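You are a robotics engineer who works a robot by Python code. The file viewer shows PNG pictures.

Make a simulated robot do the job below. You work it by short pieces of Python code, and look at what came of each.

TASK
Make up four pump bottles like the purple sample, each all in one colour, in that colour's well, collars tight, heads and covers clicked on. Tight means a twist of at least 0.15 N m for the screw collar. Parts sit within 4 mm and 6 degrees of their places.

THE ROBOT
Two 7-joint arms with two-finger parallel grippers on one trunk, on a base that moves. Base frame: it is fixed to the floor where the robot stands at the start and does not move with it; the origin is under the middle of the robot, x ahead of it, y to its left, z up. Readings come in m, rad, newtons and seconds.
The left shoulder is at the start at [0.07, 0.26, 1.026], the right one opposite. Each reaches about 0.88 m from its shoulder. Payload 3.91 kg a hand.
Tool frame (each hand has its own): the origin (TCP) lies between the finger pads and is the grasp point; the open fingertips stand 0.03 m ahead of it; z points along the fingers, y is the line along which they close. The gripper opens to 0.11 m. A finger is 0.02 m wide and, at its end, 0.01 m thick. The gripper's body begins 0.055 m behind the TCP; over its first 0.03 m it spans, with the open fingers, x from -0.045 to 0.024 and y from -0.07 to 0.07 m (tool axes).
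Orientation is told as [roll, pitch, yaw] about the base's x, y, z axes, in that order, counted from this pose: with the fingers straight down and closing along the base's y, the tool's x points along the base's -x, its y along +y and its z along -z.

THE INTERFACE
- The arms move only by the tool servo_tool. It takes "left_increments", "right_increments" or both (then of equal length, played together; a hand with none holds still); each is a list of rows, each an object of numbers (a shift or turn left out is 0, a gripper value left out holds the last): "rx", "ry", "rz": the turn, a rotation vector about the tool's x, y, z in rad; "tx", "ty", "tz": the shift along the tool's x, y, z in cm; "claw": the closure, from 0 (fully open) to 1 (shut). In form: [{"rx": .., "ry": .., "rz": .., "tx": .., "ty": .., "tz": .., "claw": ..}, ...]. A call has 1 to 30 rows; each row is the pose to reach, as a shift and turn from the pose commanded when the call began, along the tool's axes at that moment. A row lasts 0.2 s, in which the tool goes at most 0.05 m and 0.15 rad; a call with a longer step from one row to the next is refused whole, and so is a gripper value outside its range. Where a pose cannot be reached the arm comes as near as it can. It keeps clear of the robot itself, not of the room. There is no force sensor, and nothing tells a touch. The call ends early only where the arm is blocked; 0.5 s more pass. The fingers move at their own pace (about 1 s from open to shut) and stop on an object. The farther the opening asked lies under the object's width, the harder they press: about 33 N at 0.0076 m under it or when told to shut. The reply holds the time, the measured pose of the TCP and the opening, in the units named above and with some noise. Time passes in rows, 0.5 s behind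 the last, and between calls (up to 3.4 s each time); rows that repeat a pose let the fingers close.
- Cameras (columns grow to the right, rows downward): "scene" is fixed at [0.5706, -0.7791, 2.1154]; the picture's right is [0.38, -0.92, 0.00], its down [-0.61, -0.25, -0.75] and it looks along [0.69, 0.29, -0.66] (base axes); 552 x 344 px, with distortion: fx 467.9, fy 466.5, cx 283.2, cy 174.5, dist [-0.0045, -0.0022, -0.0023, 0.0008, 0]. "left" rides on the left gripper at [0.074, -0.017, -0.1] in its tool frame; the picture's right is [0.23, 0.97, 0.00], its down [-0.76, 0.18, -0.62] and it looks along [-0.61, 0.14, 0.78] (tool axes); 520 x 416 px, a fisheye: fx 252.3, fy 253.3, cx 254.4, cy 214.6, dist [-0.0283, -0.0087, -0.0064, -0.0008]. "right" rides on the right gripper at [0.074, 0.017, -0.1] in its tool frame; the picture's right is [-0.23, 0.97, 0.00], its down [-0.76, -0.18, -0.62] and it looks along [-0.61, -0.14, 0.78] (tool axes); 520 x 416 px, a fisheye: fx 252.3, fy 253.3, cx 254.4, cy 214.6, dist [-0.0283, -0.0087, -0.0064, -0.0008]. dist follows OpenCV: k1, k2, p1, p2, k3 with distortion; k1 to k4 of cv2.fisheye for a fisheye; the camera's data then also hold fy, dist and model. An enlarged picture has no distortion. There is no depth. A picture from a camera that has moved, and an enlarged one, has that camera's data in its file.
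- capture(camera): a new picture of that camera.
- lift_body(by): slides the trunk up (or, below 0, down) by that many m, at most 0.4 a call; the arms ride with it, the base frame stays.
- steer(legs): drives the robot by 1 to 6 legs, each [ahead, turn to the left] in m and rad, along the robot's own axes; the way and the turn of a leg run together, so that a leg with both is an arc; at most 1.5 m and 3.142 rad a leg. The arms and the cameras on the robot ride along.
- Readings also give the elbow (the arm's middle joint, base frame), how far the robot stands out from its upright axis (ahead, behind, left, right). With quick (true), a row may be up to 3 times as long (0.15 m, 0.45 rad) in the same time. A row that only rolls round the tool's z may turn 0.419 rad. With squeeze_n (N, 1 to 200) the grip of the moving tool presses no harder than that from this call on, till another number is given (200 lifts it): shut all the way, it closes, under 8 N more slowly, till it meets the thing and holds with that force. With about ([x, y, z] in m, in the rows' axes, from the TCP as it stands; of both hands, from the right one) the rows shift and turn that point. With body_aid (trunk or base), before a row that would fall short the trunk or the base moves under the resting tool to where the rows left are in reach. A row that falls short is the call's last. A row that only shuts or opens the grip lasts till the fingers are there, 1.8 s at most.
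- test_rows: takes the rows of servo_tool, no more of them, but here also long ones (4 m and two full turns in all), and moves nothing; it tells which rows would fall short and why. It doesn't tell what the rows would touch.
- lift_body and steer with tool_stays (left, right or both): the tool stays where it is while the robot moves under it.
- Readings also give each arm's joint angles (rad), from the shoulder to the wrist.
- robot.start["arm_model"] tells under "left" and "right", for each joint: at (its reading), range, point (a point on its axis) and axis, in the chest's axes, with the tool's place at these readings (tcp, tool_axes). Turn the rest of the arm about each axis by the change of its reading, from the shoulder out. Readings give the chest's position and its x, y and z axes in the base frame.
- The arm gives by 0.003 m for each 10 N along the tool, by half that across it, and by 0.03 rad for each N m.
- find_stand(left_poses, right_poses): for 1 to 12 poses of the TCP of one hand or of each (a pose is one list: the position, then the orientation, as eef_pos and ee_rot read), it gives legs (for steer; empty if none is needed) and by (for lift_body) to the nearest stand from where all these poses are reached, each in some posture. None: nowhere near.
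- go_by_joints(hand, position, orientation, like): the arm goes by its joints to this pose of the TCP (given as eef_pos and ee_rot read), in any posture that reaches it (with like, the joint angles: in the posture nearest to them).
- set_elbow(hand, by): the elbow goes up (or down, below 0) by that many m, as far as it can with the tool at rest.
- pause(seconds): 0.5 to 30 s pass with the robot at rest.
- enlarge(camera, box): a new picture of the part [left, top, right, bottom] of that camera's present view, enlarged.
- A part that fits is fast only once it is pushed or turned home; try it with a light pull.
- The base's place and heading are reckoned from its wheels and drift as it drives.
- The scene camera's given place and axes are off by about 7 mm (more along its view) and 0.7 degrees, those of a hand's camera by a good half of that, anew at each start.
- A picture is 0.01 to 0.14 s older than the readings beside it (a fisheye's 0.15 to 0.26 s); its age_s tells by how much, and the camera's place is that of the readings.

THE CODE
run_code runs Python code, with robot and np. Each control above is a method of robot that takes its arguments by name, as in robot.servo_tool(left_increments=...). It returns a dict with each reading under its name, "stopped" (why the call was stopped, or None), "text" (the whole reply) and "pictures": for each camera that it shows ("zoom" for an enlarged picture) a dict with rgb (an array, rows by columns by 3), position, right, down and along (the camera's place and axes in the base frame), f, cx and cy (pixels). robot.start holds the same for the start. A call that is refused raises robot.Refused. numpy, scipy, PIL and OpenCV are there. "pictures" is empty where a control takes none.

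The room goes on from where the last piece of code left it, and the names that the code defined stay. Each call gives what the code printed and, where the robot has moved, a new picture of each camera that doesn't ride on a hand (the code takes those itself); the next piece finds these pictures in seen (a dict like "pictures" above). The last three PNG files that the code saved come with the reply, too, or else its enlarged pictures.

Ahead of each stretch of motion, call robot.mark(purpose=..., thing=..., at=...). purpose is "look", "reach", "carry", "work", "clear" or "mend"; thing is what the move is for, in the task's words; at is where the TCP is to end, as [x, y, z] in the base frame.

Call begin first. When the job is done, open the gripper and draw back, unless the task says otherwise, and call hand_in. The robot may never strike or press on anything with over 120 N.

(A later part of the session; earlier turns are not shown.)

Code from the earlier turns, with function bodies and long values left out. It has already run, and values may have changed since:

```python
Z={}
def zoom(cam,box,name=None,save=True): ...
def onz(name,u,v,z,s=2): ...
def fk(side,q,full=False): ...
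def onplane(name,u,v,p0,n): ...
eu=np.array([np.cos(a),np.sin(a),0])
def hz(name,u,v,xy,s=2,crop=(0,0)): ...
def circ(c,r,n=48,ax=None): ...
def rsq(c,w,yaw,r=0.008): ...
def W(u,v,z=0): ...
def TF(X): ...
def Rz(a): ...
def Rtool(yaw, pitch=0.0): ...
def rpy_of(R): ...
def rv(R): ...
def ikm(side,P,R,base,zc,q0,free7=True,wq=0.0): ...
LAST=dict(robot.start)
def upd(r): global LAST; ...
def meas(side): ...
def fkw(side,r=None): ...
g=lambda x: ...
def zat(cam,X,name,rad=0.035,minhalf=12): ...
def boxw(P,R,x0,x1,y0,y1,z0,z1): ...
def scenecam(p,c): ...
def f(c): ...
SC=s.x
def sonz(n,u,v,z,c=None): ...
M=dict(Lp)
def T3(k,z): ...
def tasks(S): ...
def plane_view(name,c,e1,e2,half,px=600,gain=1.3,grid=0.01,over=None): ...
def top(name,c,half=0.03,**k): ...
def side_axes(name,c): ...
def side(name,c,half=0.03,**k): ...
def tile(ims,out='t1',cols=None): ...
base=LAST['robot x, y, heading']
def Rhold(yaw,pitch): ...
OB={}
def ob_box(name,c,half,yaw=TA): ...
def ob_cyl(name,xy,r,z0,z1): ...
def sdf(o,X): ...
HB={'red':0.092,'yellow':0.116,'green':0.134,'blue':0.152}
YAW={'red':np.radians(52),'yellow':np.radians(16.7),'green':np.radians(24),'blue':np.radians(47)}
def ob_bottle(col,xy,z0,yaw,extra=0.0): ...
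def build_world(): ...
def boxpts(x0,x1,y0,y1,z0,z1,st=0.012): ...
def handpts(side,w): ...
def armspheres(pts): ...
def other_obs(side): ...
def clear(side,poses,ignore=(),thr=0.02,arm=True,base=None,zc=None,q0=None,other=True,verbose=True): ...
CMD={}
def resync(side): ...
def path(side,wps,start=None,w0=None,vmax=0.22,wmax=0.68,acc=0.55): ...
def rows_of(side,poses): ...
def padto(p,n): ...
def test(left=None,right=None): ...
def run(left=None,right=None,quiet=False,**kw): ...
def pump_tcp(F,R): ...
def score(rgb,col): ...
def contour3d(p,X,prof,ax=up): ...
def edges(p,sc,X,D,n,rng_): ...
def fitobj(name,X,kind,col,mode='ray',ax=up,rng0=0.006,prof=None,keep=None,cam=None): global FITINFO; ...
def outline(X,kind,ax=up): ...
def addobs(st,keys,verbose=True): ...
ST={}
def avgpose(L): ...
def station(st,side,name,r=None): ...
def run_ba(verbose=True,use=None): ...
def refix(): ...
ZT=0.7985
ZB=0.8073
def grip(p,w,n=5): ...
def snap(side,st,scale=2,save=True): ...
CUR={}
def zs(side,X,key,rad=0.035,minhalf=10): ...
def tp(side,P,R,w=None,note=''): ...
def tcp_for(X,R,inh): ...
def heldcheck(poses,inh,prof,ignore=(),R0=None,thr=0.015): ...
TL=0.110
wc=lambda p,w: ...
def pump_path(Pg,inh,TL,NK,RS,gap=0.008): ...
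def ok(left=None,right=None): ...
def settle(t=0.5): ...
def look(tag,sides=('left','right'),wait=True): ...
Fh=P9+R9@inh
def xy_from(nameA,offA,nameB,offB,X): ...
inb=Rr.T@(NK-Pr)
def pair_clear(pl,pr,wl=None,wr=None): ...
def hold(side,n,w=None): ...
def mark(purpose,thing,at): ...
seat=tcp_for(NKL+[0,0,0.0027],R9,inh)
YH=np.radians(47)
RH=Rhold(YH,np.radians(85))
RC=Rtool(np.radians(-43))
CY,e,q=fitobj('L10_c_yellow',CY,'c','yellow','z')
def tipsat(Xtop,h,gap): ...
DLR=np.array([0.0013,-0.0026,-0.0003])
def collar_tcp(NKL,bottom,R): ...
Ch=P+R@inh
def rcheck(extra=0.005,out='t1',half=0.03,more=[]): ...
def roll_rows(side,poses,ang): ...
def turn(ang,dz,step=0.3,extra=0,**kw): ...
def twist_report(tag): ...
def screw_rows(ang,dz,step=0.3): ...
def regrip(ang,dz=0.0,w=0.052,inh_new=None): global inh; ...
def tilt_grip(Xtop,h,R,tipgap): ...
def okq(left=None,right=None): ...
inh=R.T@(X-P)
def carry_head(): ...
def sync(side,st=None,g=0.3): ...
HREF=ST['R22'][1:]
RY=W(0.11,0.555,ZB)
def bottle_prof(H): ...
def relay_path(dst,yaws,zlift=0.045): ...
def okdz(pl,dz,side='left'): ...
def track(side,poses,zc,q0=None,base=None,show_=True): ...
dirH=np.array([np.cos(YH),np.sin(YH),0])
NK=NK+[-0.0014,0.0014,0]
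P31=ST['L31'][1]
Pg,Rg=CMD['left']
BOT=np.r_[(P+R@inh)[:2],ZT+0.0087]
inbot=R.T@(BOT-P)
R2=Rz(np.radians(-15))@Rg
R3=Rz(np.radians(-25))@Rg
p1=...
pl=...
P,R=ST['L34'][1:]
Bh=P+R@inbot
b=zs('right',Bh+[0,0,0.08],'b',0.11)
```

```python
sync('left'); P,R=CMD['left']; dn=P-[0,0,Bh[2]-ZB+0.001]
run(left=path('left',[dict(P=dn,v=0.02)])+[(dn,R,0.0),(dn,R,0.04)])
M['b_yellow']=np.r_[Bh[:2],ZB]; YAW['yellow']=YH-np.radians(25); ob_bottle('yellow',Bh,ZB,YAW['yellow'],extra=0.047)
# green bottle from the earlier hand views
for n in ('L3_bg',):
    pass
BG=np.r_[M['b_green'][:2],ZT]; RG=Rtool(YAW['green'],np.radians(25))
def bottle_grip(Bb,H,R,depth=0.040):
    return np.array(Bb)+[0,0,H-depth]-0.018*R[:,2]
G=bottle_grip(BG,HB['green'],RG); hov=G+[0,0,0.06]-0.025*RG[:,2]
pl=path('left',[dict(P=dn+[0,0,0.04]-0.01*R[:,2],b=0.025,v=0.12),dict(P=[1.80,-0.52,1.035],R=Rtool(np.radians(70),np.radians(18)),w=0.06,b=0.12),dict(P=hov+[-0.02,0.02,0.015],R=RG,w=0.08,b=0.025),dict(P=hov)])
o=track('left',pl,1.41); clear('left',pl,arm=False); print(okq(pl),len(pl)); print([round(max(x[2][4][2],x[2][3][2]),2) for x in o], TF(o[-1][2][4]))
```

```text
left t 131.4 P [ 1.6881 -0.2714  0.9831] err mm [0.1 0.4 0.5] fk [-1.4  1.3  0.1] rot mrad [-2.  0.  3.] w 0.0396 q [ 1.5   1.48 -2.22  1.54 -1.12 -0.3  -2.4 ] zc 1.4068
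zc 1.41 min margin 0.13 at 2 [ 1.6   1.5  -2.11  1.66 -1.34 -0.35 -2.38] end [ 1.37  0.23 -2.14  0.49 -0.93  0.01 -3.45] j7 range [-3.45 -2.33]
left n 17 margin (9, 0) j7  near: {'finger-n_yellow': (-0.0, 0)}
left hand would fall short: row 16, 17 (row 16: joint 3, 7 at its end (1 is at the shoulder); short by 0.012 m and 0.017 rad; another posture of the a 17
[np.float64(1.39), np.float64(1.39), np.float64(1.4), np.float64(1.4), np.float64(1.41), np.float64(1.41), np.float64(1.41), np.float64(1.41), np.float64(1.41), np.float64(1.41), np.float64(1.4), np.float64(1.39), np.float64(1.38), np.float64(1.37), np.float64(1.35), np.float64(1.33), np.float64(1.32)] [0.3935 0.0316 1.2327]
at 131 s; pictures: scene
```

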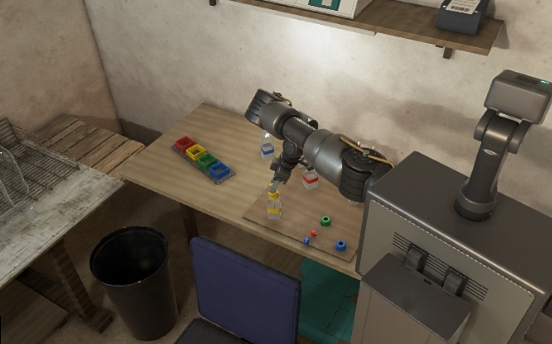

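```python
def jointpath(side,q0,qt,zc=None,w=0.08,n=24,base=None):
    b=LAST['robot x, y, heading'] if base is None else base; zc=LAST['chest position'][2] if zc is None else zc; Rb=Rz(b[2]); o=np.array([b[0],b[1],zc]); out=[]; arms=[]
    for t in np.linspace(0,1,n+1)[1:]:
        p,T,pts,_=fk(side,q0+t*(qt-q0),True); out.append((Rb@p+o,Rb@T,w)); arms.append(pts@Rb.T+o)
    res={}
    for i,pts in enumerate(arms):
        for nm,(c,r) in zip(('j6','j5','fore','elbow','upper'),armspheres(pts)):
            for k,ob in OB.items():
                d=sdf(ob,c[None])[0]-r
                if d<0.03 and d<res.get((nm,k),(9,))[0]: res[(nm,k)]=(round(d,3),i)
    print('arm near',res)
    return out
upP=dn+[0,0,0.055]-0.01*R[:,2]
p1=path('left',[dict(P=dn+[0,0,0.025]-0.008*R[:,2],b=0.01),dict(P=upP,w=0.08)],vmax=0.15)
q1=track('left',p1,1.407)[-1][1]
qt,m,_=ikm('left',hov,RG,base,1.407,np.array([1.4,0.3,-2.1,0.6,-1.0,0.1,2.8])); qt[6]=qt[6]%(2*np.pi); print(np.round(qt,2),m)
jp=jointpath('left',q1,qt); clear('left',jp,arm=False,thr=0.035); print([np.round(p[0],2).tolist() for p in jp[::3]])
```

```text
zc 1.407 min margin 0.06 at 3 [ 1.43  1.57 -1.87  1.63 -1.4  -0.35 -2.41] end [ 1.43  1.57 -1.87  1.63 -1.4  -0.35 -2.41] j7 range [-2.42 -2.41]
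[ 1.38  0.24 -2.14  0.51 -0.94  0.    2.84] 0.30245698449324454
arm near {}
left n 24 margin (9, 0) j7  near: {'finger-plank': (-0.005, 16), 'finger-p_green': (-0.004, 16), 'finger-p_red': (0.001, 14), 'finger-post-1': (0.007, 19), 'finger-n_green': (0.013, 21), 'body-p_green': (0.024, 13), 'finger-b_green': (0.03, 21)}
[[1.71, -0.29, 1.04], [1.76, -0.32, 1.02], [1.82, -0.37, 1.01], [1.87, -0.42, 0.99], [1.91, -0.48, 0.98], [1.95, -0.55, 0.98], [1.98, -0.62, 0.98], [2.0, -0.71, 0.98]]
at 131 s; pictures: none, as the robot has not moved
```

```python
mid=hov+[-0.10,-0.005,0.02+0.16]
qt,m,_=ikm('left',mid,RG,base,1.407,np.array([1.7,0.4,-2.1,1.3,-1.0,0.1,2.8])); qt[6]=qt[6]%(2*np.pi); print(np.round(qt,2),m)
jp=jointpath('left',q1,qt); clear('left',jp,arm=False,thr=0.035); print([np.round(p[0],2).tolist() for p in jp[::3]])
print(okq(p1))
```

```text
[ 1.92  0.46 -2.25  1.52 -1.19 -0.08  3.4 ] 0.27976679675650945
arm near {('j5', 'shelf'): (np.float64(0.012), 21)}
left n 24 margin (9, 0) j7  near: {}
[[1.71, -0.3, 1.04], [1.76, -0.36, 1.04], [1.8, -0.42, 1.05], [1.84, -0.48, 1.06], [1.87, -0.55, 1.08], [1.89, -0.61, 1.1], [1.9, -0.67, 1.12], [1.91, -0.73, 1.15]]
OK
at 131 s; pictures: scene
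```

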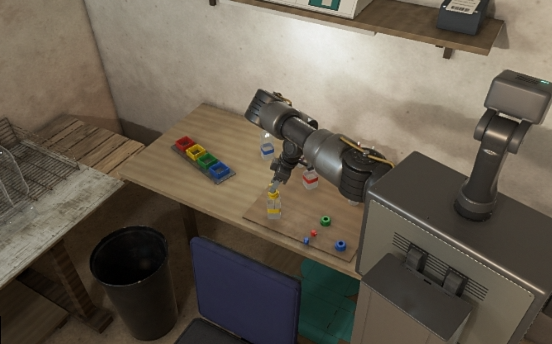

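```python
RG=Rtool(YAW['green']-np.pi/2,np.radians(25)); G=bottle_grip(BG,HB['green'],RG); hov=G+[0,0,0.055]-0.02*RG[:,2]
mid=hov+[-0.13,-0.005,0.01+0.16]
qt,m,_=ikm('left',mid,RG,base,1.407,np.array([1.7,0.4,-2.1,1.3,-1.0,0.1,1.8])); qt[6]=qt[6]%(2*np.pi); print(np.round(qt,2),m)
jp=jointpath('left',q1,qt); clear('left',jp,arm=False,thr=0.035); print([np.round(p[0],2).tolist() for p in jp[::3]])
p2=path('left',[dict(P=hov),dict(P=G)],start=(mid-[0,0,0.16],RG),w0=0.075)
o=track('left',p2,1.248,q0=qt); clear('left',p2,zc=1.248,q0=qt,other=False,thr=0.03);
```

```text
[ 1.75  0.91 -1.94  1.59 -0.9   0.13  1.54] 0.5622764687723667
arm near {('j5', 'shelf'): (np.float64(0.018), 23)}
left n 24 margin (9, 0) j7  near: {}
[[1.7, -0.29, 1.04], [1.75, -0.35, 1.04], [1.79, -0.4, 1.05], [1.82, -0.46, 1.05], [1.85, -0.52, 1.07], [1.87, -0.59, 1.09], [1.89, -0.65, 1.11], [1.89, -0.71, 1.13]]
zc 1.248 min margin 0.38 at 6 [ 1.51  0.49 -2.14  0.58 -0.7   0.64  1.26] end [ 1.51  0.49 -2.14  0.58 -0.7   0.64  1.26] j7 range [1.21 1.51]
left n 7 margin (np.float64(0.38), 6) j7 [1.51 1.21 1.51 1.26] near: {'finger-b_green': (0.012, 5), 'finger-n_green': (0.023, 3), 'cam-plank': (0.03, 6)}
at 131 s; pictures: none, as the robot has not moved
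```

```python
mid=mid+[-0.015,0,-0.01]
qt,m,_=ikm('left',mid,RG,base,1.407,qt,free7=False)
mark('clear','the yellow bottle',upP); run(left=p1)
def goj(side,P,R,q):
    r=upd(robot.go_by_joints(hand=side,position=[float(x) for x in P],orientation=[float(x) for x in rpy_of(R)],like=[float(x) for x in q])); CMD[side]=(np.array(P,float),R.copy())
    print('goj',r['t'],np.round(1000*(meas(side)[0]-P),1),np.round(1000*rv(meas(side)[1]@R.T)),np.round(r[side+'_joint angles'],2))
def lift(by,stays=None):
    z0=LAST['chest position'][2]; r=upd(robot.lift_body(by=float(by),**({'tool_stays':stays} if stays else {}))); dz=r['chest position'][2]-z0
    for s in ('left','right'):
        if stays not in (s,'both'): CMD[s]=(avgpose([meas(s),fkw(s)])[0],CMD[s][1])
    print('lift',r['t'],round(dz,4),'zc',r['chest position'][2],meas('left')[0],meas('right')[0])
mark('reach','the green bottle',G)
goj('left',mid,RG,qt)
lift(1.25-LAST['chest position'][2])
pl=path('left',[dict(P=hov,w=0.075)],vmax=0.18); ok(pl); run(left=pl)
look(35)
a=zs('left',BG+[0,0,0.10],'bg',0.06); b=zs('right',BG+[0,0,0.07],'bg',0.08)
def bot_ov(Bb,H,yaw): return [circ(Bb+[0,0,H],0.0125)]+[rsq(Bb+[0,0,z],0.0498,yaw) for z in (0.036,0.057)]
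ov=bot_ov(BG,HB['green'],YAW['green'])
tile([top(a,BG+[0,0,HB['green']],0.03,grid=0.005,over=ov),top(a,BG+[0,0,0.057],0.045,over=ov),side(b,BG+[0,0,0.07],0.075,over=ov)],'t1')
```

```text
left t 132.6 P [ 1.6918 -0.2764  1.0465] err mm [ 2.9 -0.6 -0.2] fk [ 0.  -0.  -0.3] rot mrad [ 2. -4. -4.] w 0.0802 q [ 1.63  1.58 -2.07  1.64 -1.41 -0.35 -2.41] zc 1.4068
goj 137.4 [ 0.2 -0.8 -0.5] [-4. -1.  4.] [ 1.66  0.95 -1.83  1.65 -0.94  0.06  1.54]
lift 139.9 -0.165 zc 1.2466 [ 1.8778 -0.7498  0.981 ] [ 1.6866 -0.8677  0.866 ]
left t 141.9 P [ 2.0237 -0.7431  0.9773] err mm [ 0.5  1.3 -3.6] fk [-0.8  1.9 -2.4] rot mrad [-2. -1. -0.] w 0.0754 q [ 1.63  0.57 -1.98  0.7  -0.94  0.55  1.14] zc 1.2464
at 142 s; pictures: scene, t1.png
```

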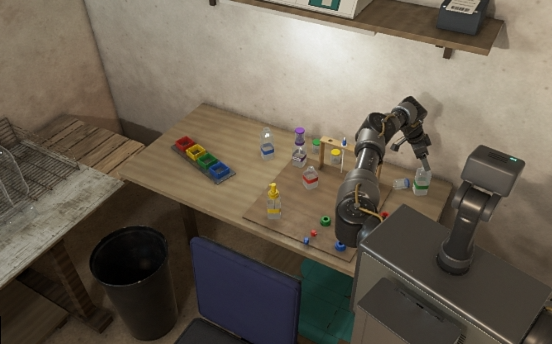

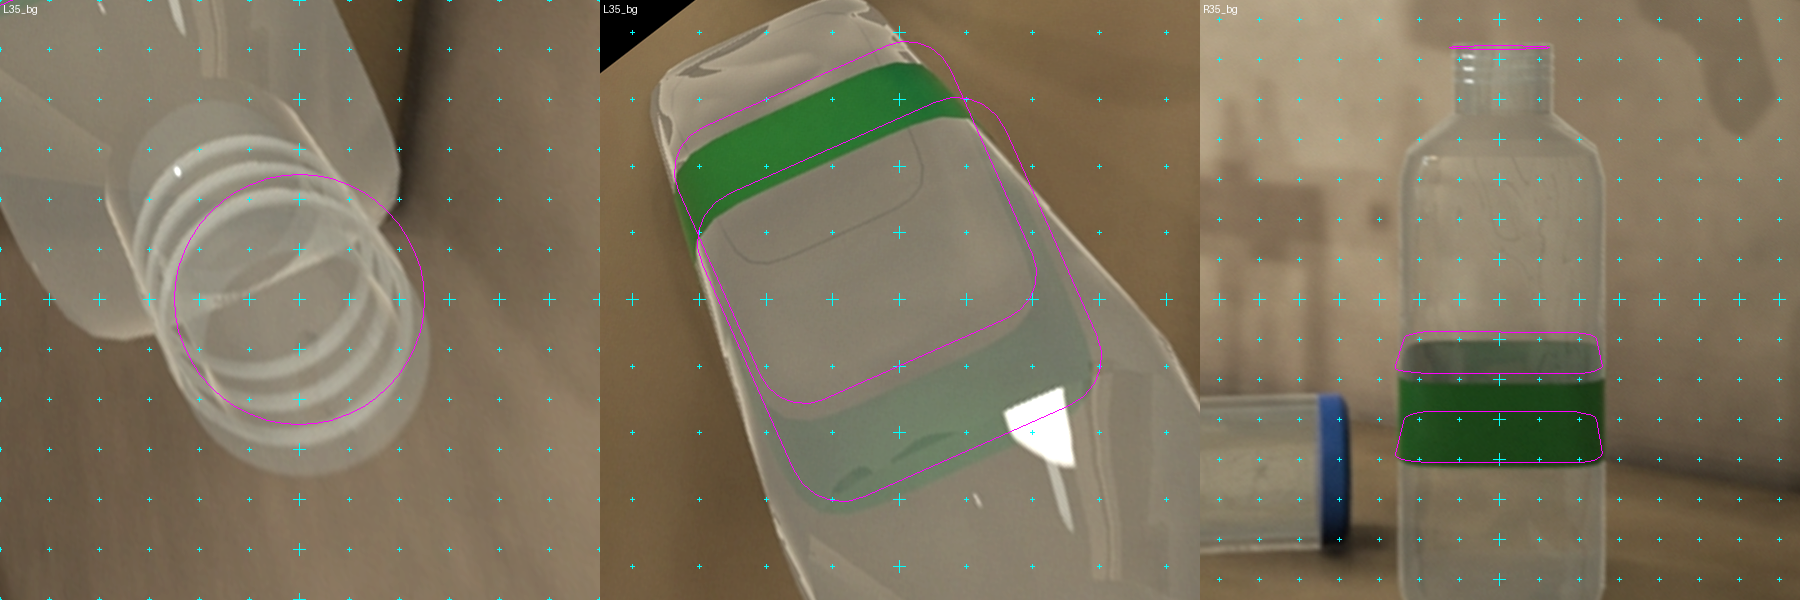

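```python
zs('left',M['v_blue'],'vb',0.05); zs('right',M['v_blue'],'vb',0.05)
BG=BG+[-0.0005,-0.0027,0]; HB['green']=0.134; sync('left'); G=bottle_grip(BG,HB['green'],RG)
pl=path('left',[dict(P=G+[0,0,0.02]-0.005*RG[:,2],R=RG,b=0.015),dict(P=G,w=0.068,v=0.07)],vmax=0.14); ok(pl)
run(left=pl+[pl[-1]]+[(G,RG,0.0)],squeeze_n=20)
Pg,Rg=avgpose([meas('left'),fkw('left')]); CMD['left']=(Pg,CMD['left'][1]); inbot=Rg.T@(BG-Pg)
SL=np.array([1.7600,-0.7875,ZT]); RS=Rz(YH-YAW['green'])@CMD['left'][1]
for k in ('b_green','n_green'): OB.pop(k,None)
assert 0.047<LAST['left_width']<0.052
pl=path('left',[dict(P=Pg+[0,0,0.022],b=0.018,v=0.1),dict(P=tcp_for(SL+[0.01,0,0.022],RS,inbot),R=RS,b=0.018),dict(P=tcp_for(SL+[0,0,0.005],RS,inbot),v=0.05)],vmax=0.2)
heldcheck(pl,inbot,bottle_prof(0.134),R0=Rg,ignore=('table',)); clear('left',wc(pl,0.05),arm=False); ok(pl)
mark('carry','the green bottle to the work place',tcp_for(SL,RS,inbot))
run(left=pl)
P,R=avgpose([meas('left'),fkw('left')]); print(P+R@inbot-SL)
```

```text
left t 145.0 P [ 2.025  -0.7553  0.9099] err mm [-1.2 -0.4  1.1] fk [-1.9  1.3  1.3] rot mrad [-2.  0.  2.] w 0.0492 q [ 1.5   0.5  -2.05  0.58 -0.79  0.6   1.19] zc 1.2463
held near: {}
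left n 10 margin (9, 0) j7  near: {}
left t 147.4 P [ 1.7552 -0.7842  0.9151] err mm [ 2.4 -1.4  0.1] fk [ 2.6 -2.3  0.4] rot mrad [-4.  1. -4.] w 0.0492 q [ 1.48  0.89 -1.78  2.13 -1.03 -0.51  2.32] zc 1.2433
[ 0.0022 -0.0024  0.0053]
at 147 s; pictures: scene, 546_zoom.png, 548_zoom.png
```

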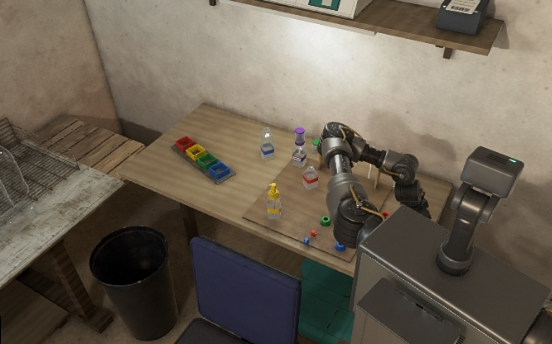

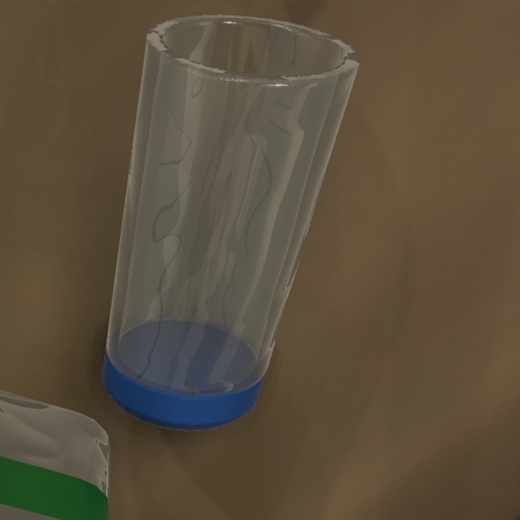

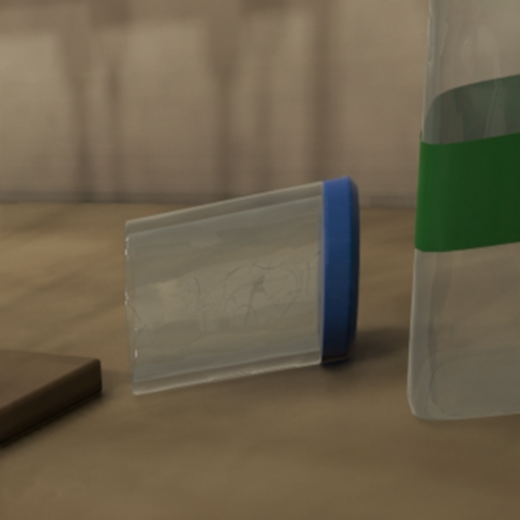

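```python
def setdown(inbot,dst,wopen,over=0.001):
    P,R=avgpose([meas('left'),fkw('left')]); Rc=CMD['left'][1]; CMD['left']=(P,Rc); dn=P+(dst-(P+R@inbot))-[0,0,over]
    run(left=path('left',[dict(P=dn,v=0.02)])+[(dn,Rc,0.0),(dn,Rc,wopen)]); return dn
dn=setdown(inbot,SL,0.072)
look(36,wait=False)
SR=SL-[0.0013,-0.0026,0]; H=HB['green']
b=zs('right',SR+[0,0,0.07],'b',0.085); a=zs('left',SL+[0,0,H],'neck',0.035)
tile([side(b,SR+[0,0,0.07],0.075,over=bot_ov(SR,H,YH)),top(a,SL+[0,0,H],0.03,grid=0.005,over=bot_ov(SL,H,YH))],'t1')
```

```text
left t 148.6 P [ 1.7531 -0.7817  0.909 ] err mm [ 0.   0.6 -0. ] fk [0.3 0.9 0.7] rot mrad [-2.  1.  1.] w 0.0725 q [ 1.47  0.9  -1.79  2.14 -1.02 -0.53  2.31] zc 1.2433
at 149 s; pictures: scene, t1.png
```

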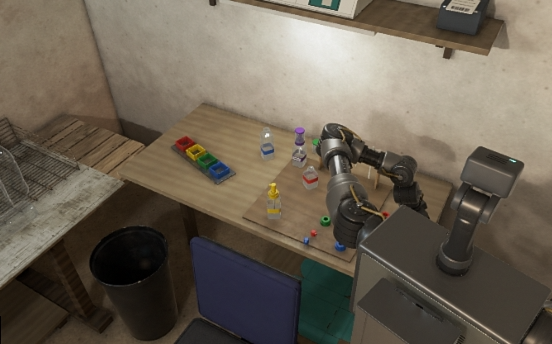

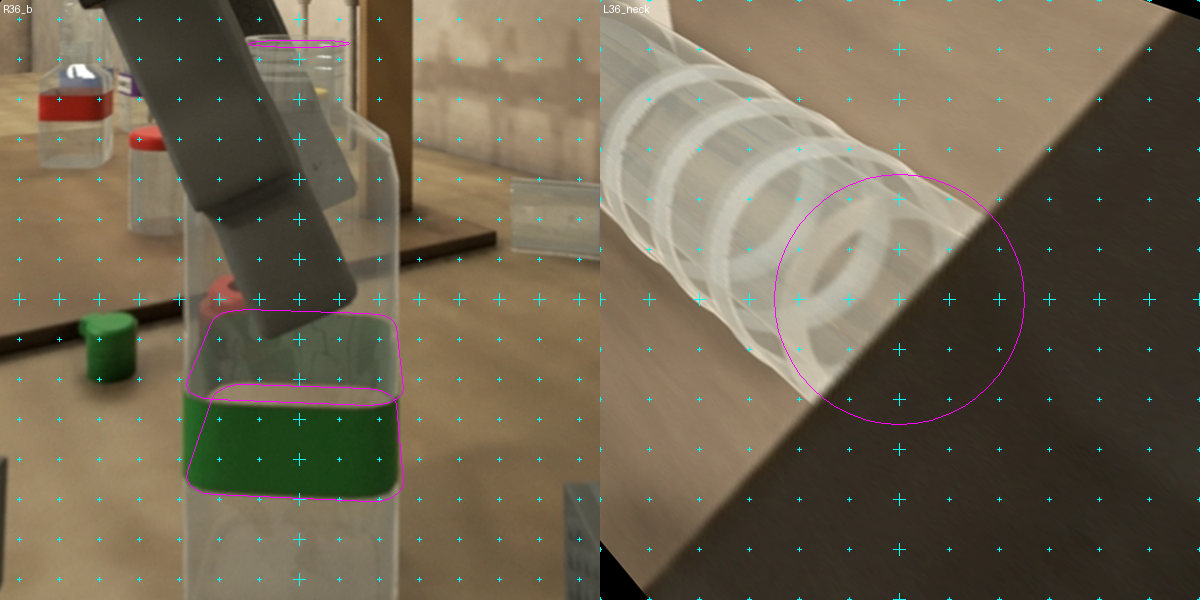

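```python
SR=SR-0.0006*side_axes('R36_b',SR)[0]; NK=SR+[0,0,H+0.0005]; NKL=SL+[0,0,H]
ob_bottle('green',SL,ZT,YH)
sync('left'); sync('right'); P,R=CMD['left']
def to_pump(col,facing,P,R,H):
    RP=Rtool(np.radians(facing),np.radians(25)); PP=pump_tcp(M['p_'+col],RP); preP=PP-0.022*RP[:,2]+[0,0,0.014]
    upP=P+[0,0,0.05]-0.035*R[:,2]; mid=(upP+preP)/2; mid[2]=max(upP[2],preP[2])+0.01
    pl=path('left',[dict(P=upP,b=0.03,v=0.16),dict(P=preP-0.04*RP[:,2]+[0,0,0.005],R=RP,w=0.036,b=0.035),dict(P=preP,v=0.12)])
    return pl,RP,PP
def holder_in(NK,delay):
    Pn=tcp_for(NK,RH,inb); pr=hold('right',delay)+path('right',[dict(P=Pn-0.045*dirH,R=RH,w=0.08,b=0.03),dict(P=Pn,w=0.07,v=0.08)],vmax=0.13)
    return pr+[pr[-1]]+[(Pn,RH,0.0)]*5
pl,RP,PP=to_pump('green',4,P,R,H); pr=holder_in(NK,3)
print(len(pl),len(pr)); pair_clear(pl,wc(pr,0.08)); clear('left',pl,arm=False,other=False); track('left',pl,1.245); print(okq(pl,pr))
```

```text
12 15
hands nearest (0.048, 0)
left n 12 margin (9, 0) j7  near: {'finger-b_green': (0.011, 0), 'finger-p_green': (0.015, 11)}
zc 1.245 min margin 0.25 at 2 [ 1.83  0.9  -2.01  2.26 -1.02 -0.38  2.49] end [ 1.96  1.01 -2.12  1.43 -1.1  -0.1   2.43] j7 range [2.34 2.51]
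OK
at 149 s; pictures: scene
```

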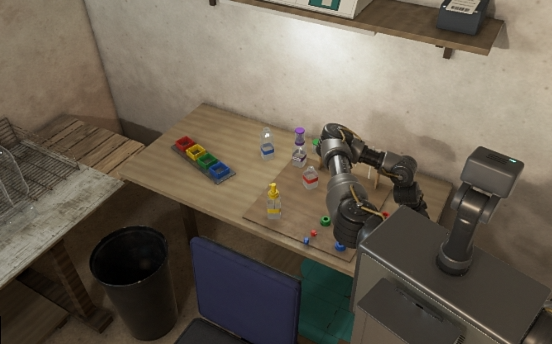

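```python
mark('reach','the green pump, and the green bottle to hold it',PP)
run(left=pl,right=pr[:-4],squeeze_n=25)
look(37)
def neck_ov(NK): return [circ(NK,0.0125)]
a=zs('left',M['p_green']+[0,0,0.012],'p_green',0.03); F,e,q=fitobj(a,M['p_green'],'p','green','z'); print(F,F-M['p_green'],e,q,FITINFO['scale'])
NK=ST['R37'][1]+ST['R37'][2]@inb; print('NK',NK,NK-SR); b=zs('right',NK,'neck',0.03)
tile([side(a,F+[0,0,0.012],0.025,grid=0.005,over=outline(F,'p')+[circ(F,0.0125)]),side(b,NK,0.025,grid=0.005,over=neck_ov(NK))],'t1')
```

```text
left t 151.5 P [ 1.9673 -0.5591  1.0372] err mm [-0.7 -0.7 -0.4] fk [-1.6  0.9 -0.1] rot mrad [ 1. -2. -0.] w 0.0356 q [ 1.81  1.05 -1.84  1.41 -1.23 -0.19  2.37] zc 1.2451
right t 151.5 P [ 1.7521 -0.7918  0.8892] err mm [ 0.6 -0.2 -0.3] fk [-0.  -0.7 -0.6] rot mrad [-0.  0. -1.] w 0.0516 q [ 1.01 -0.13 -2.03  1.16  0.52 -0.13 -1.93] zc 1.2451
[ 1.9891 -0.5564  0.97  ] [0.0015 0.0006 0.    ] 0.1 0.77 0.9720116238044065
NK [ 1.7585 -0.7854  0.9326] [ 0.0003 -0.0009  0.1341]
at 152 s; pictures: scene, t1.png
```

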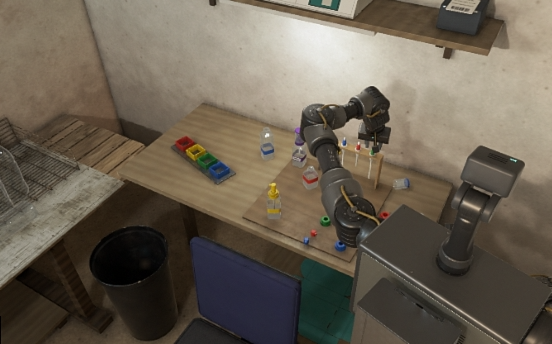

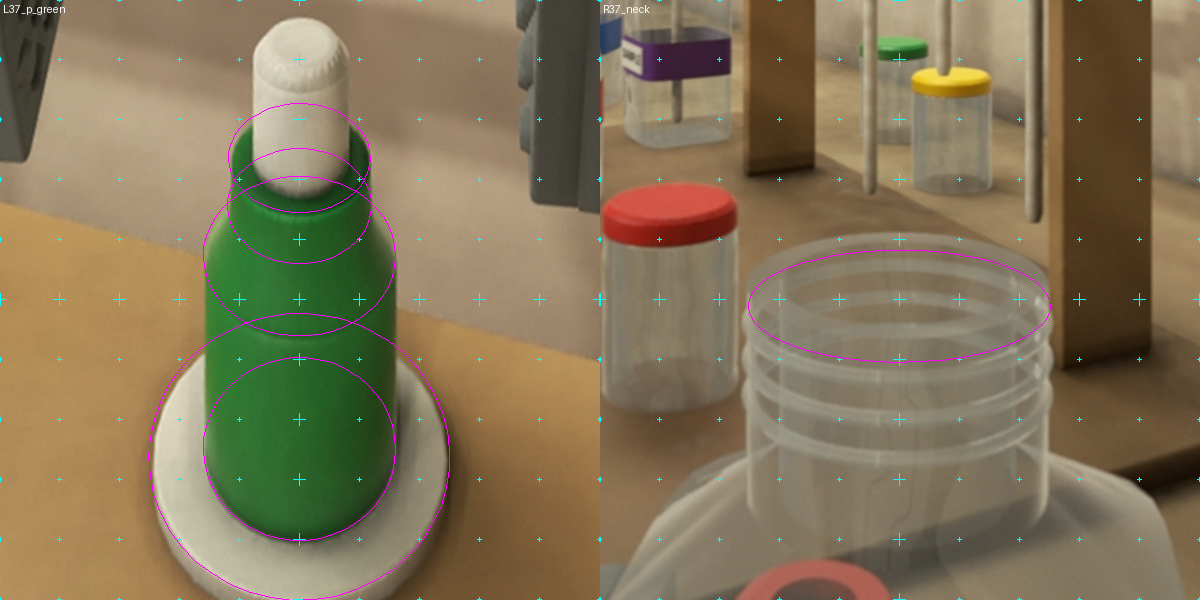

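```python
print(LAST['right_width']); NK[2]+=0.0017
def pick_pump(col,F,RP):
    global inh,Pg,Rg
    sync('left'); PP=pump_tcp(F,RP)
    pl=path('left',[dict(P=PP+[0,0,0.012]-0.004*RP[:,2],R=RP,b=0.012),dict(P=PP,v=0.05)],vmax=0.1); ok(pl)
    run(left=pl+[pl[-1]]+[(PP,RP,0.0)],squeeze_n=25)
    assert 0.013<LAST['left_width']<0.017
    Pg,Rg=avgpose([meas('left'),fkw('left')]); inh=Rg.T@(F-Pg); inh[1]=0; CMD['left']=(Pg,CMD['left'][1]); OB.pop('p_'+col,None); print('inh',inh)
def carry_pump(col,NKL,RP_):
    global RS,TL,RP
    RP=RP_; TL=HB[col]-0.004; RS=Rtool(np.radians(-48),np.radians(25))
    pl=pump_path(Pg,inh,TL,NKL,RS,gap=0.010)
    heldcheck(pl,inh,[(-z,0.003) for z in np.arange(0.04,TL+.001,0.01)],R0=RP,ignore=('plank',)); o=track('left',pl,LAST['chest position'][2])
    sh=[min(sdf(OB['shelf'],c[None])[0]-r for c,r in armspheres(x[2])) for x in o]; print('shelf',np.round(min(sh),3)); return pl
pick_pump('green',F,RP); NKL=NK+DLR
pl=carry_pump('green',NKL,RP); print(okq(pl))
```

```text
0.0494
left t 154.1 P [ 1.9778 -0.5591  1.0061] err mm [-1.  -2.   2.4] fk [-1.8 -1.4  1.8] rot mrad [-0.  0. -1.] w 0.0146 q [ 1.76  1.03 -1.89  1.36 -1.13 -0.18  2.34] zc 1.2443
inh [0.0044 0.     0.0375]
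held near: {'n_green': (0.011, 15)}
zc 1.2443 min margin 0.18 at 7 [ 2.42  1.04 -2.31  1.72 -1.29  0.04  2.55] end [ 2.24  0.87 -2.09  2.25 -1.04 -0.01  2.49] j7 range [2.38 2.55]
shelf 0.01
OK
at 154 s; pictures: scene
```

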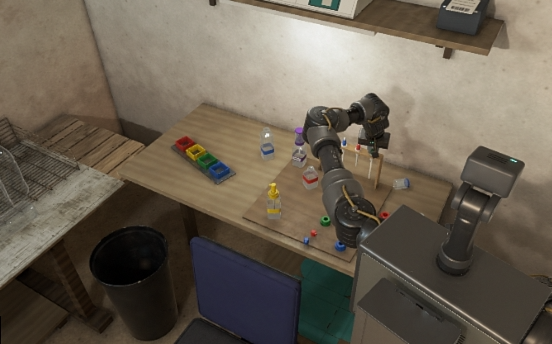

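```python
zoom('scene',[200,0,520,80],'shelf')
n=zs('right',[2.02,0.25,1.47],'shelf',0.3)
print(n)
```

```text
out of view R37_shelf [102.4546 -14.0094]
None
at 154 s; pictures: shelf.png
```

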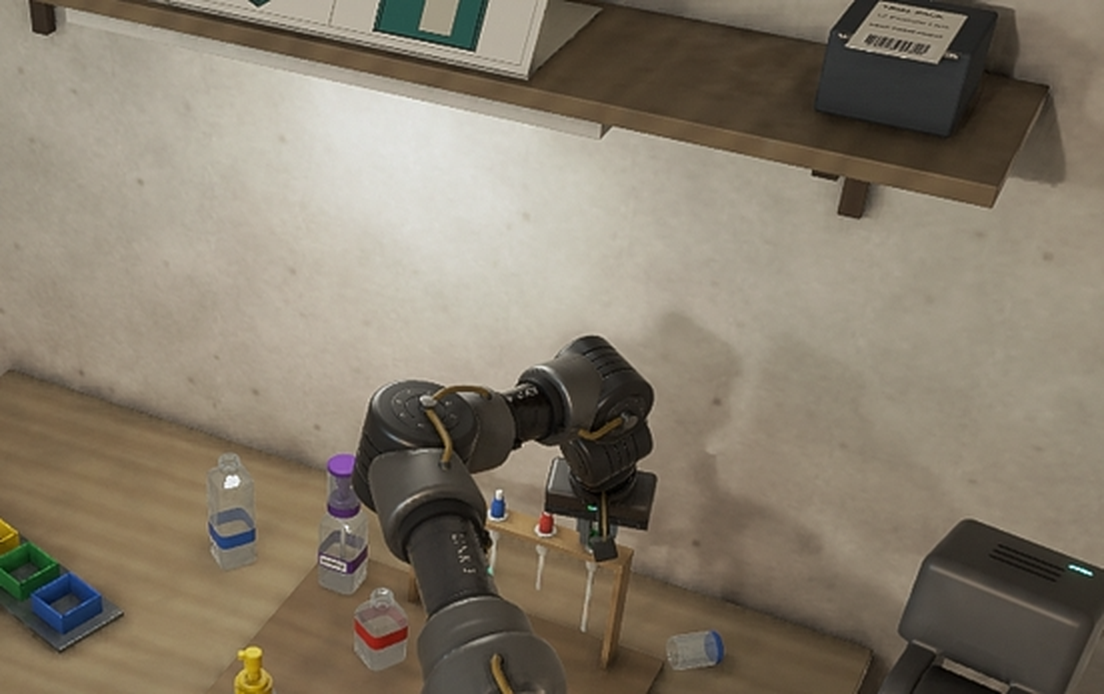

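```python
Z['shelfc']=scenecam(Z['shelf'],SC)
cb=onz('shelfc',872,653,0.795); cl=onz('shelfc',12,370,0.795); print('back corners',TF(cb),TF(cl))
S1=onplane('shelfc',1049,86,cb+0.005*eu,eu); f1=onz('shelfc',997,187,S1[2]); f2=onz('shelfc',300,55,S1[2]); print(TF(S1),TF(f1),TF(f2),hz('shelfc',991,207,f1))
for du in (0.0,0.02,0.04): print('lamp',TF(onplane('shelfc',601,138,f1+du*eu,eu)))
print('bracket',TF(onplane('shelfc',850,217,cb-0.01*eu,eu)))
```

```text
back corners [ 0.6136 -0.0114  0.795 ] [0.6393 1.2746 0.795 ]
[ 0.6186 -0.0104  1.4991] [ 0.3927 -0.0061  1.4991] [0.3681 0.6335 1.4991] [ 1.9042 -0.8503  1.4811]
lamp [0.3927 0.3345 1.4687]
lamp [0.4127 0.3407 1.4591]
lamp [0.4327 0.3469 1.4494]
bracket [0.6036 0.1323 1.3401]
at 154 s; pictures: none, as the robot has not moved
```

```python
ob_box('shelf',W(0.50,0.55,1.49),[0.125,0.56,0.015]); ob_box('lamp',W(0.425,0.63,1.463),[0.04,0.30,0.015])
def armclear(o,names=('shelf','lamp')): print({n:round(min(min(sdf(OB[n],c[None])[0]-r for c,r in armspheres(x[2])) for x in o),3) for n in names})
armclear(track('left',pl,1.2443))
mark('carry','the green pump into the green bottle',tcp_for(NKL+[0,0,0.002],RS,inh))
run(left=pl)
def tube_look(tag):
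    global Fh
    look(tag); P,R=ST['L%s'%tag][1:]; Fh=P+R@inh; print('flange-NKL',Fh-NKL)
    a=zs('left',NKL,'neck',0.03); b=zs('right',NK+[0,0,0.008],'neck',0.03)
    tile([top(a,NKL,0.025,grid=0.005,over=[circ(NKL,0.0125),circ(NKL,0.0095),circ(Fh-[0,0,TL],0.002)]),side(b,NK+[0,0,0.005],0.025,grid=0.005,over=[circ(NK,0.0125),circ(Fh-DLR-[0,0,TL],0.002)])],'t1')
tube_look(38)
```

```text
zc 1.2443 min margin 0.18 at 7 [ 2.42  1.04 -2.31  1.72 -1.29  0.04  2.55] end [ 2.24  0.87 -2.09  2.25 -1.04 -0.01  2.49] j7 range [2.38 2.55]
{'shelf': np.float64(0.031), 'lamp': np.float64(0.037)}
left t 157.8 P [ 1.7525 -0.7773  1.107 ] err mm [ 0.6  1.9 -2.8] fk [-0.2  2.2 -1.8] rot mrad [5. 4. 5.] w 0.0146 q [ 2.19  0.89 -2.01  2.26 -1.1  -0.01  2.49] zc 1.2431
flange-NKL [0.0003 0.0023 0.1382]
at 158 s; pictures: scene, t1.png
```

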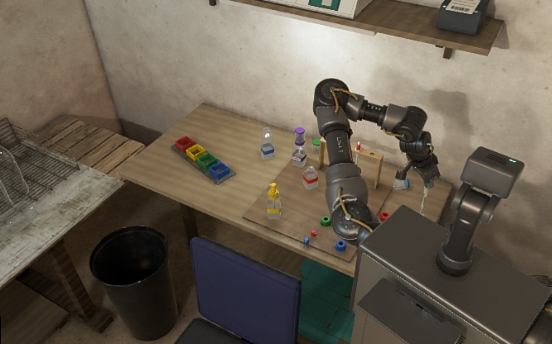

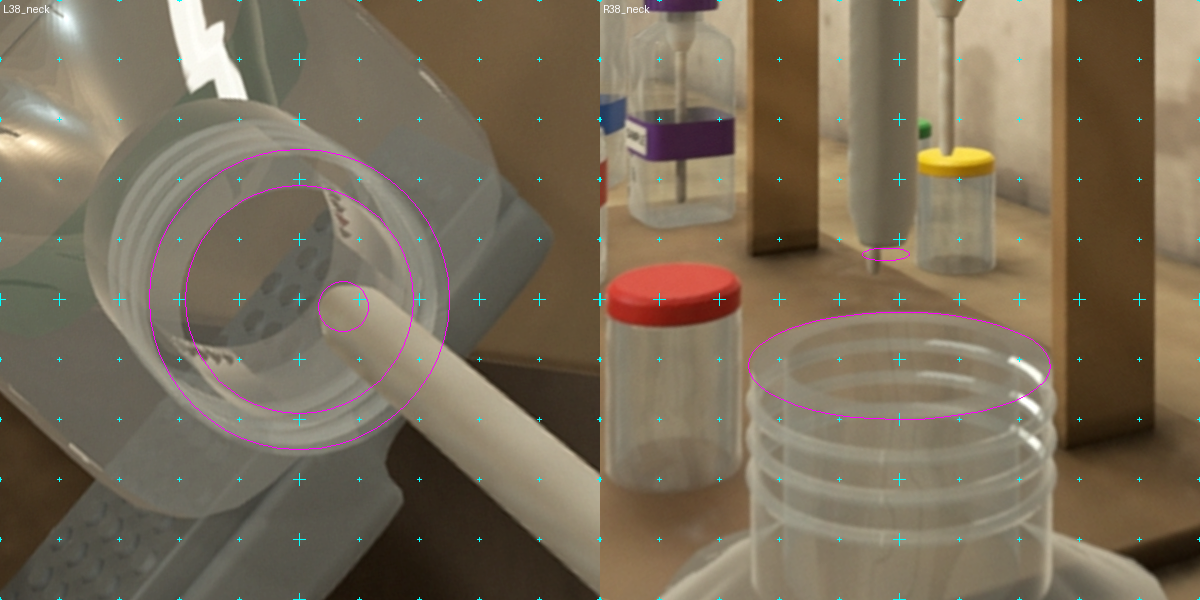

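```python
def insert_pump(corr=(0,0,0)):
    global seat
    sync('left'); P,R=CMD['left']; Pm,Rm=ST[CUR['left']][1:]; d=NKL+np.array(corr)-(Pm+Rm@inh)
    seat=P+d+[0.0005,0.0012,0.0032]
    pl=path('left',[dict(P=P+[d[0],d[1],-0.008],b=0.004),dict(P=seat+[0,0,0.04],b=0.0),dict(P=seat,v=0.045)],vmax=0.12); ok(pl)
    run(left=pl)
    P2,R2=avgpose([meas('left'),fkw('left')]); e=P2+R2@inh-NKL-np.array(corr); print('flange at',1000*e)
    return e
e=insert_pump((-0.0005,0.0002,0))
def to_collar(col,z0):
    global RC,CY,hov
    P,R=CMD['left']; RC=Rtool(np.radians(-27)); CY=M['c_'+col].copy(); CY[2]=z0+0.0218; hov=CY+[0,0,-0.0218+0.032+0.045]
    upP=P+[0,0,0.03]-0.02*R[:,2]; v=hov-upP; v[2]=0; v/=np.linalg.norm(v)
    return [(P,R,0.034)]+path('left',[dict(P=upP,b=0.02,v=0.12),dict(P=upP+0.085*v,R=Rtool(np.radians(-40),np.radians(16)),b=0.05),dict(P=hov+[0,0,0.04]-0.02*v,R=RC,w=0.06,b=0.04),dict(P=hov,v=0.12)],w0=0.034)
ob_bottle('green',NKL,ZT,YH); ob_cyl('p_green',NKL,0.008,ZT+0.1,NKL[2]+0.037)
pl=to_collar('green',ZB); clear('left',pl,arm=False); print(okq(pl))
```

```text
left t 160.6 P [ 1.7539 -0.78    0.9733] err mm [ 2.  -2.   0.3] fk [ 1.4 -4.   0.8] rot mrad [2. 1. 3.] w 0.0146 q [ 1.86  0.87 -2.11  2.21 -0.91 -0.35  2.35] zc 1.2425
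flange at [ 2.1889 -1.8391  3.7298]
left n 13 margin (9, 0) j7  near: {'finger-p_green': (0.008, 0), 'finger-n_green': (0.011, 0)}
OK
at 161 s; pictures: scene
```

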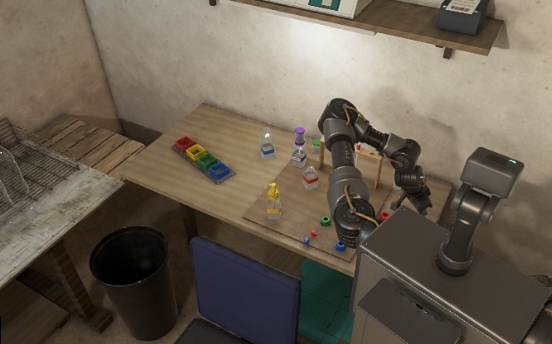

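```python
P,R=CMD['left']; Pn=P-np.r_[e[:2],0.001]
run(left=[((P+Pn)/2,R,0.0),(Pn,R,0.0),(Pn,R,0.0),(Pn,R,0.034)])
pl=to_collar('green',ZB)[1:]; ok(pl)
mark('reach','the green collar',hov-[0,0,0.045])
run(left=pl)
def collar_look(tag,col):
    global CY,NK
    look(tag); a=zs('left',CY,'c_'+col,0.03); X,e,q=fitobj(a,CY,'c',col,'z'); print(X,X-CY,e,q,FITINFO['scale']); CY=X
    b=zs('right',NK+[0,0,0.012],'p_'+col,0.035)
    tile([top(a,X,0.03,grid=0.005,over=outline(X,'c')),side(b,NK+[0,0,0.012],0.03,grid=0.005,over=[circ(NK,0.0125)])],'t1')
collar_look(39,'green')
```

```text
left t 161.9 P [ 1.752  -0.7776  0.9714] err mm [ 2.3 -1.5 -0.6] fk [ 0.5 -3.4  0. ] rot mrad [2. 1. 5.] w 0.0345 q [ 1.86  0.88 -2.11  2.22 -0.91 -0.36  2.35] zc 1.2425
left t 164.8 P [ 1.7222 -0.4614  0.8848] err mm [2.2 0.8 0.5] fk [ 1.4 -1.   1.2] rot mrad [0. 1. 0.] w 0.0596 q [ 1.78  1.46 -2.16  1.91 -1.2  -0.1   1.91] zc 1.2431
[ 1.7199 -0.4607  0.8291] [-0.0002  0.0015  0.    ] 0.21 0.99 0.991205854189182
at 165 s; pictures: scene, t1.png
```

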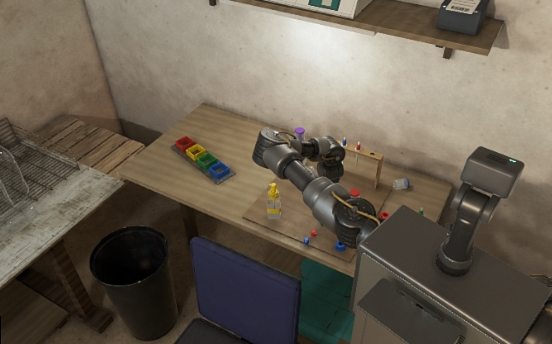

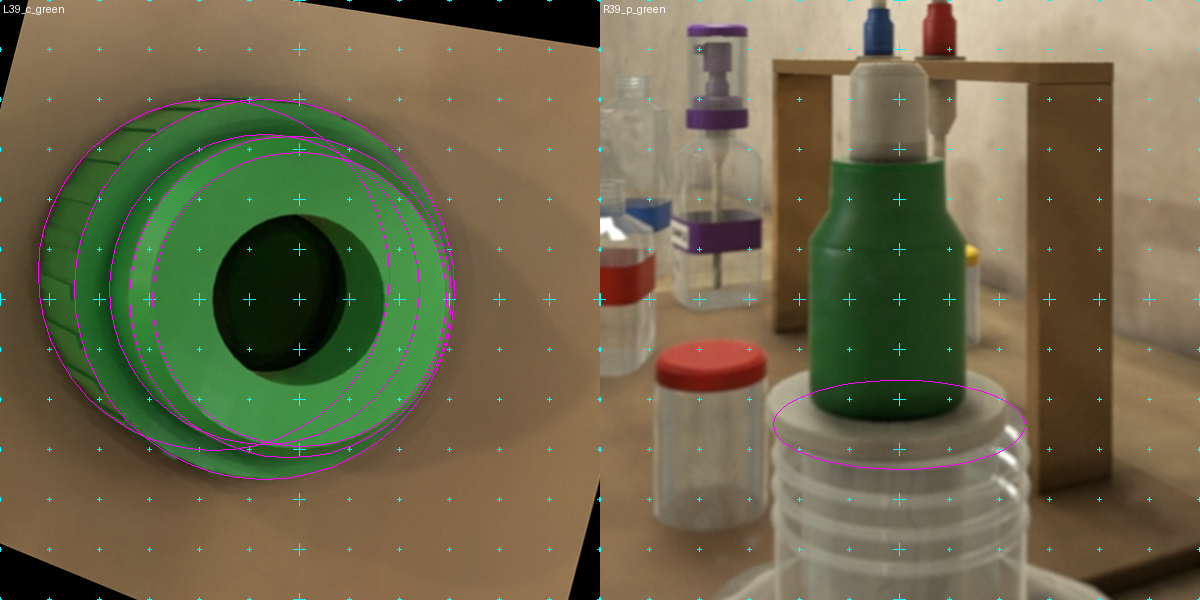

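```python
def pick_collar(tag,col):
    global inh,Pg,Rg
    sync('left'); Ct=CY+[0,0,0.0013]+0.0006*RC[:,0]; G=tipsat(Ct,0.0218,0.0028)
    pl=path('left',[dict(P=G+[0,0,0.02],R=RC,b=0.01),dict(P=G,w=0.054,v=0.06)],vmax=0.12); ok(pl)
    run(left=pl+[pl[-1]]+[(G,RC,0.0)],squeeze_n=16)
    look(tag,('left',),wait=False); a=zs('left',CY,'c_'+col,0.03); X,e,q=fitobj(a,CY+[0,0,0.0013],'c',col,'z'); Pg,Rg=ST['L%s'%tag][1:]; inh=Rg.T@(X-Pg); print('inh',inh,e,q,FITINFO['scale']); OB.pop('c_'+col,None)
def carry_collar():
    global RS
    sync('left'); RS=Rtool(np.radians(-27)); hv=collar_tcp(NKL,0.029,RS); v=hv-Pg; v[2]=0; L=np.linalg.norm(v); v/=L
    pl=path('left',[dict(P=Pg+[0,0,0.035],v=0.12,b=0.02),dict(P=hv+[0,0,0.03]-min(0.09,0.75*L)*v,R=Rtool(np.radians(-32)),b=0.06),dict(P=hv+[0,0,0.032],R=RS,b=0.02),dict(P=hv,v=0.06)],vmax=0.2)
    clear('left',wc(pl,0.04),arm=False); heldcheck(pl,inh,[(-0.0218,0.02),(0,0.016)],R0=RC,ignore=('table','board','p_'+COL)); print(okq(pl)); return pl
def collar_hover_look(tag):
    global Ch
    look(tag); P,R=ST['L%s'%tag][1:]; Ch=P+R@inh; print('collar bottom-NKL',Ch-NKL-[0,0,0.0218])
    a=zs('left',NKL,'neck',0.04); b=zs('right',NK+[0,0,0.02],'neck',0.04)
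    tile([side(b,NK+[0,0,0.02],0.03,grid=0.005),top(a,NKL-[0,0,0.004],0.03,grid=0.005,over=[circ(NKL-[0,0,z],0.013) for z in (0.002,0.005,0.0085)]+outline(Ch,'c')[:1])],'t1')
COL='green'; pick_collar(40,'green'); pl=carry_collar()
```

```text
left t 167.5 P [ 1.7178 -0.4626  0.8413] err mm [-1.5 -2.2 -0.1] fk [-1.2 -3.1  0.4] rot mrad [2. 1. 0.] w 0.0391 q [ 1.65  1.41 -2.2   1.85 -1.03 -0.14  1.89] zc 1.2431
inh [ 0.0012 -0.0003  0.0109] 0.16 0.89 0.9748621150204724
left n 14 margin (9, 0) j7  near: {'finger-p_green': (0.012, 13), 'finger-board': (0.016, 0)}
held near: {}
OK
at 168 s; pictures: scene, 607_zoom.png
```

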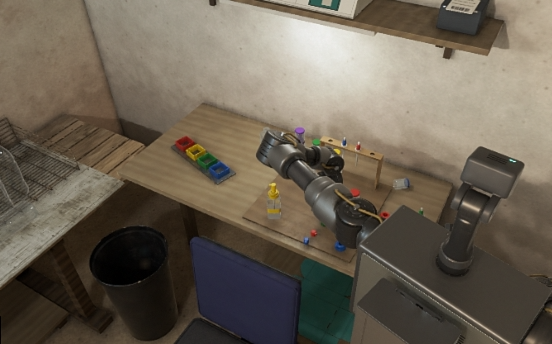

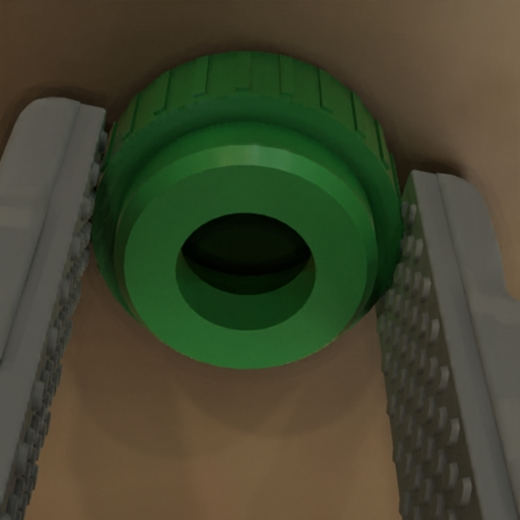

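```python
inh=np.array([0.001,0,0.0112])
mark('carry','the green collar onto the green bottle',collar_tcp(NKL,-0.006,RS))
run(left=pl); collar_hover_look(41)
```

```text
left t 170.7 P [ 1.7607 -0.7859  0.9961] err mm [-0.4  2.4  0.4] fk [-0.6  1.4  1. ] rot mrad [ 1. -5. -1.] w 0.0391 q [ 1.91  0.63 -2.06  1.92 -1.21  0.16  2.74] zc 1.2444
collar bottom-NKL [0.0007 0.0022 0.0292]
at 171 s; pictures: scene, t1.png
```

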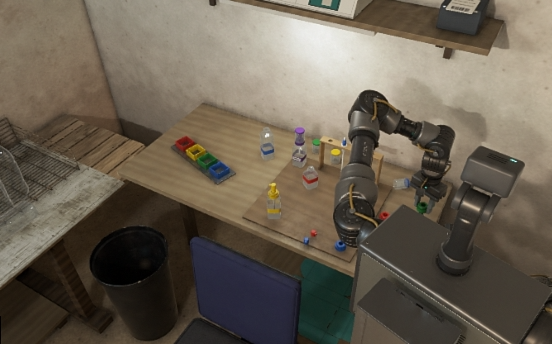

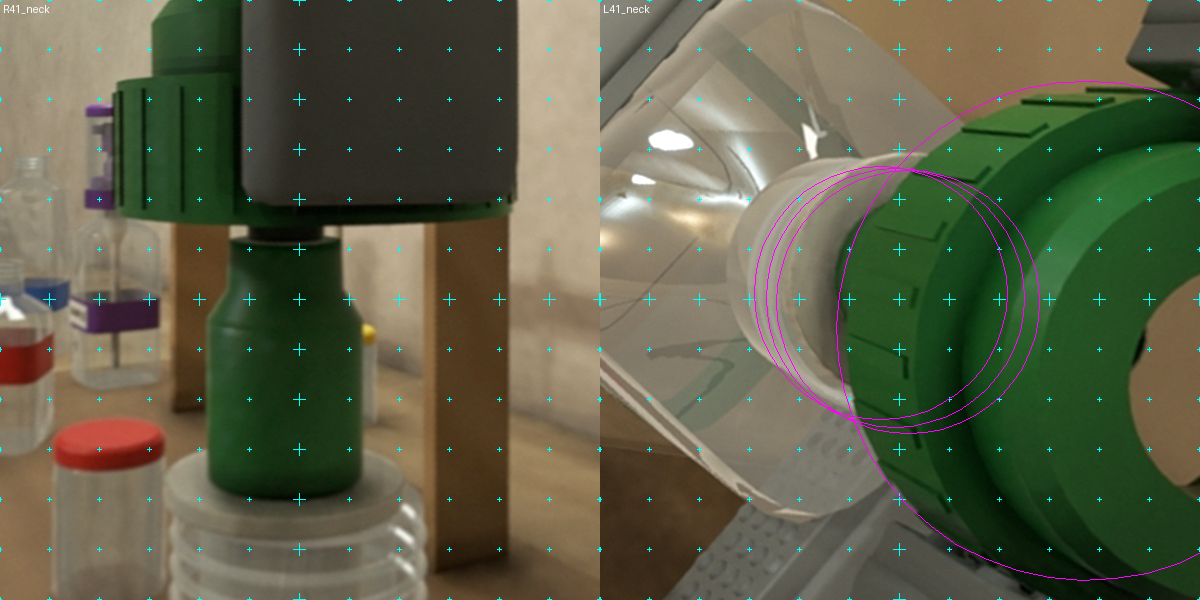

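```python
def collar_down(tagL,tagR,offR,offL,gap,inh_new=None):
    global inh,NKL,HREF
    if inh_new is not None: inh=np.array(inh_new)
    P,R=ST[tagL][1:]; off=xy_from(tagR+'_neck',offR,tagL+'_neck',offL,NKL); print('off',off)
    new=P+R@inh-off-[0,0,0.0218+gap]; print('NKL change',new-NKL,'DLR',new-NK); NKL=new; HREF=ST[tagR][1:]
    sync('left'); Rc=CMD['left'][1]
    t1=tcp_for(NKL+[0,0,0.022+0.0218],R,inh); t2=tcp_for(NKL+[0,0,-0.0078+0.0218],R,inh)
    run(left=path('left',[dict(P=t1,b=0.003,v=0.03),dict(P=t2,v=0.028)]))
collar_down('L41','R41',0.0017,-0.0017,0.0293,[0.0005,0,0.0114])
twist_report(42)
P,R=ST['L42'][1:]; a=zs('left',P+R@inh,'c',0.03)
rcheck(more=[top(a,P+R@inh,0.03,grid=0.005,over=outline(P+R@inh,'c'))])
```

```text
off [0.0028 0.0009 0.    ]
NKL change [-0.0017  0.0011 -0.0003] DLR [-0.0004 -0.0015 -0.0006]
left t 172.8 P [ 1.7568 -0.787   0.9621] err mm [-1.8  0.2  3. ] fk [-2.2 -0.1  3. ] rot mrad [ 1. -6. -2.] w 0.0391 q [ 1.83  0.63 -2.07  1.91 -1.18  0.09  2.73] zc 1.2442
dev mm [-0.9 -0.3  3.5] rot mrad [-0.1 -5.4 -2.6] bottom [-0.9 -0.3 -4.3] j7 2.731 w 0.0391
holder mm [-0.6 -0.5 -0.4] mrad [ 0.7 -1.3 -1.7] w 0.0494
at 173 s; pictures: scene, t1.png
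```

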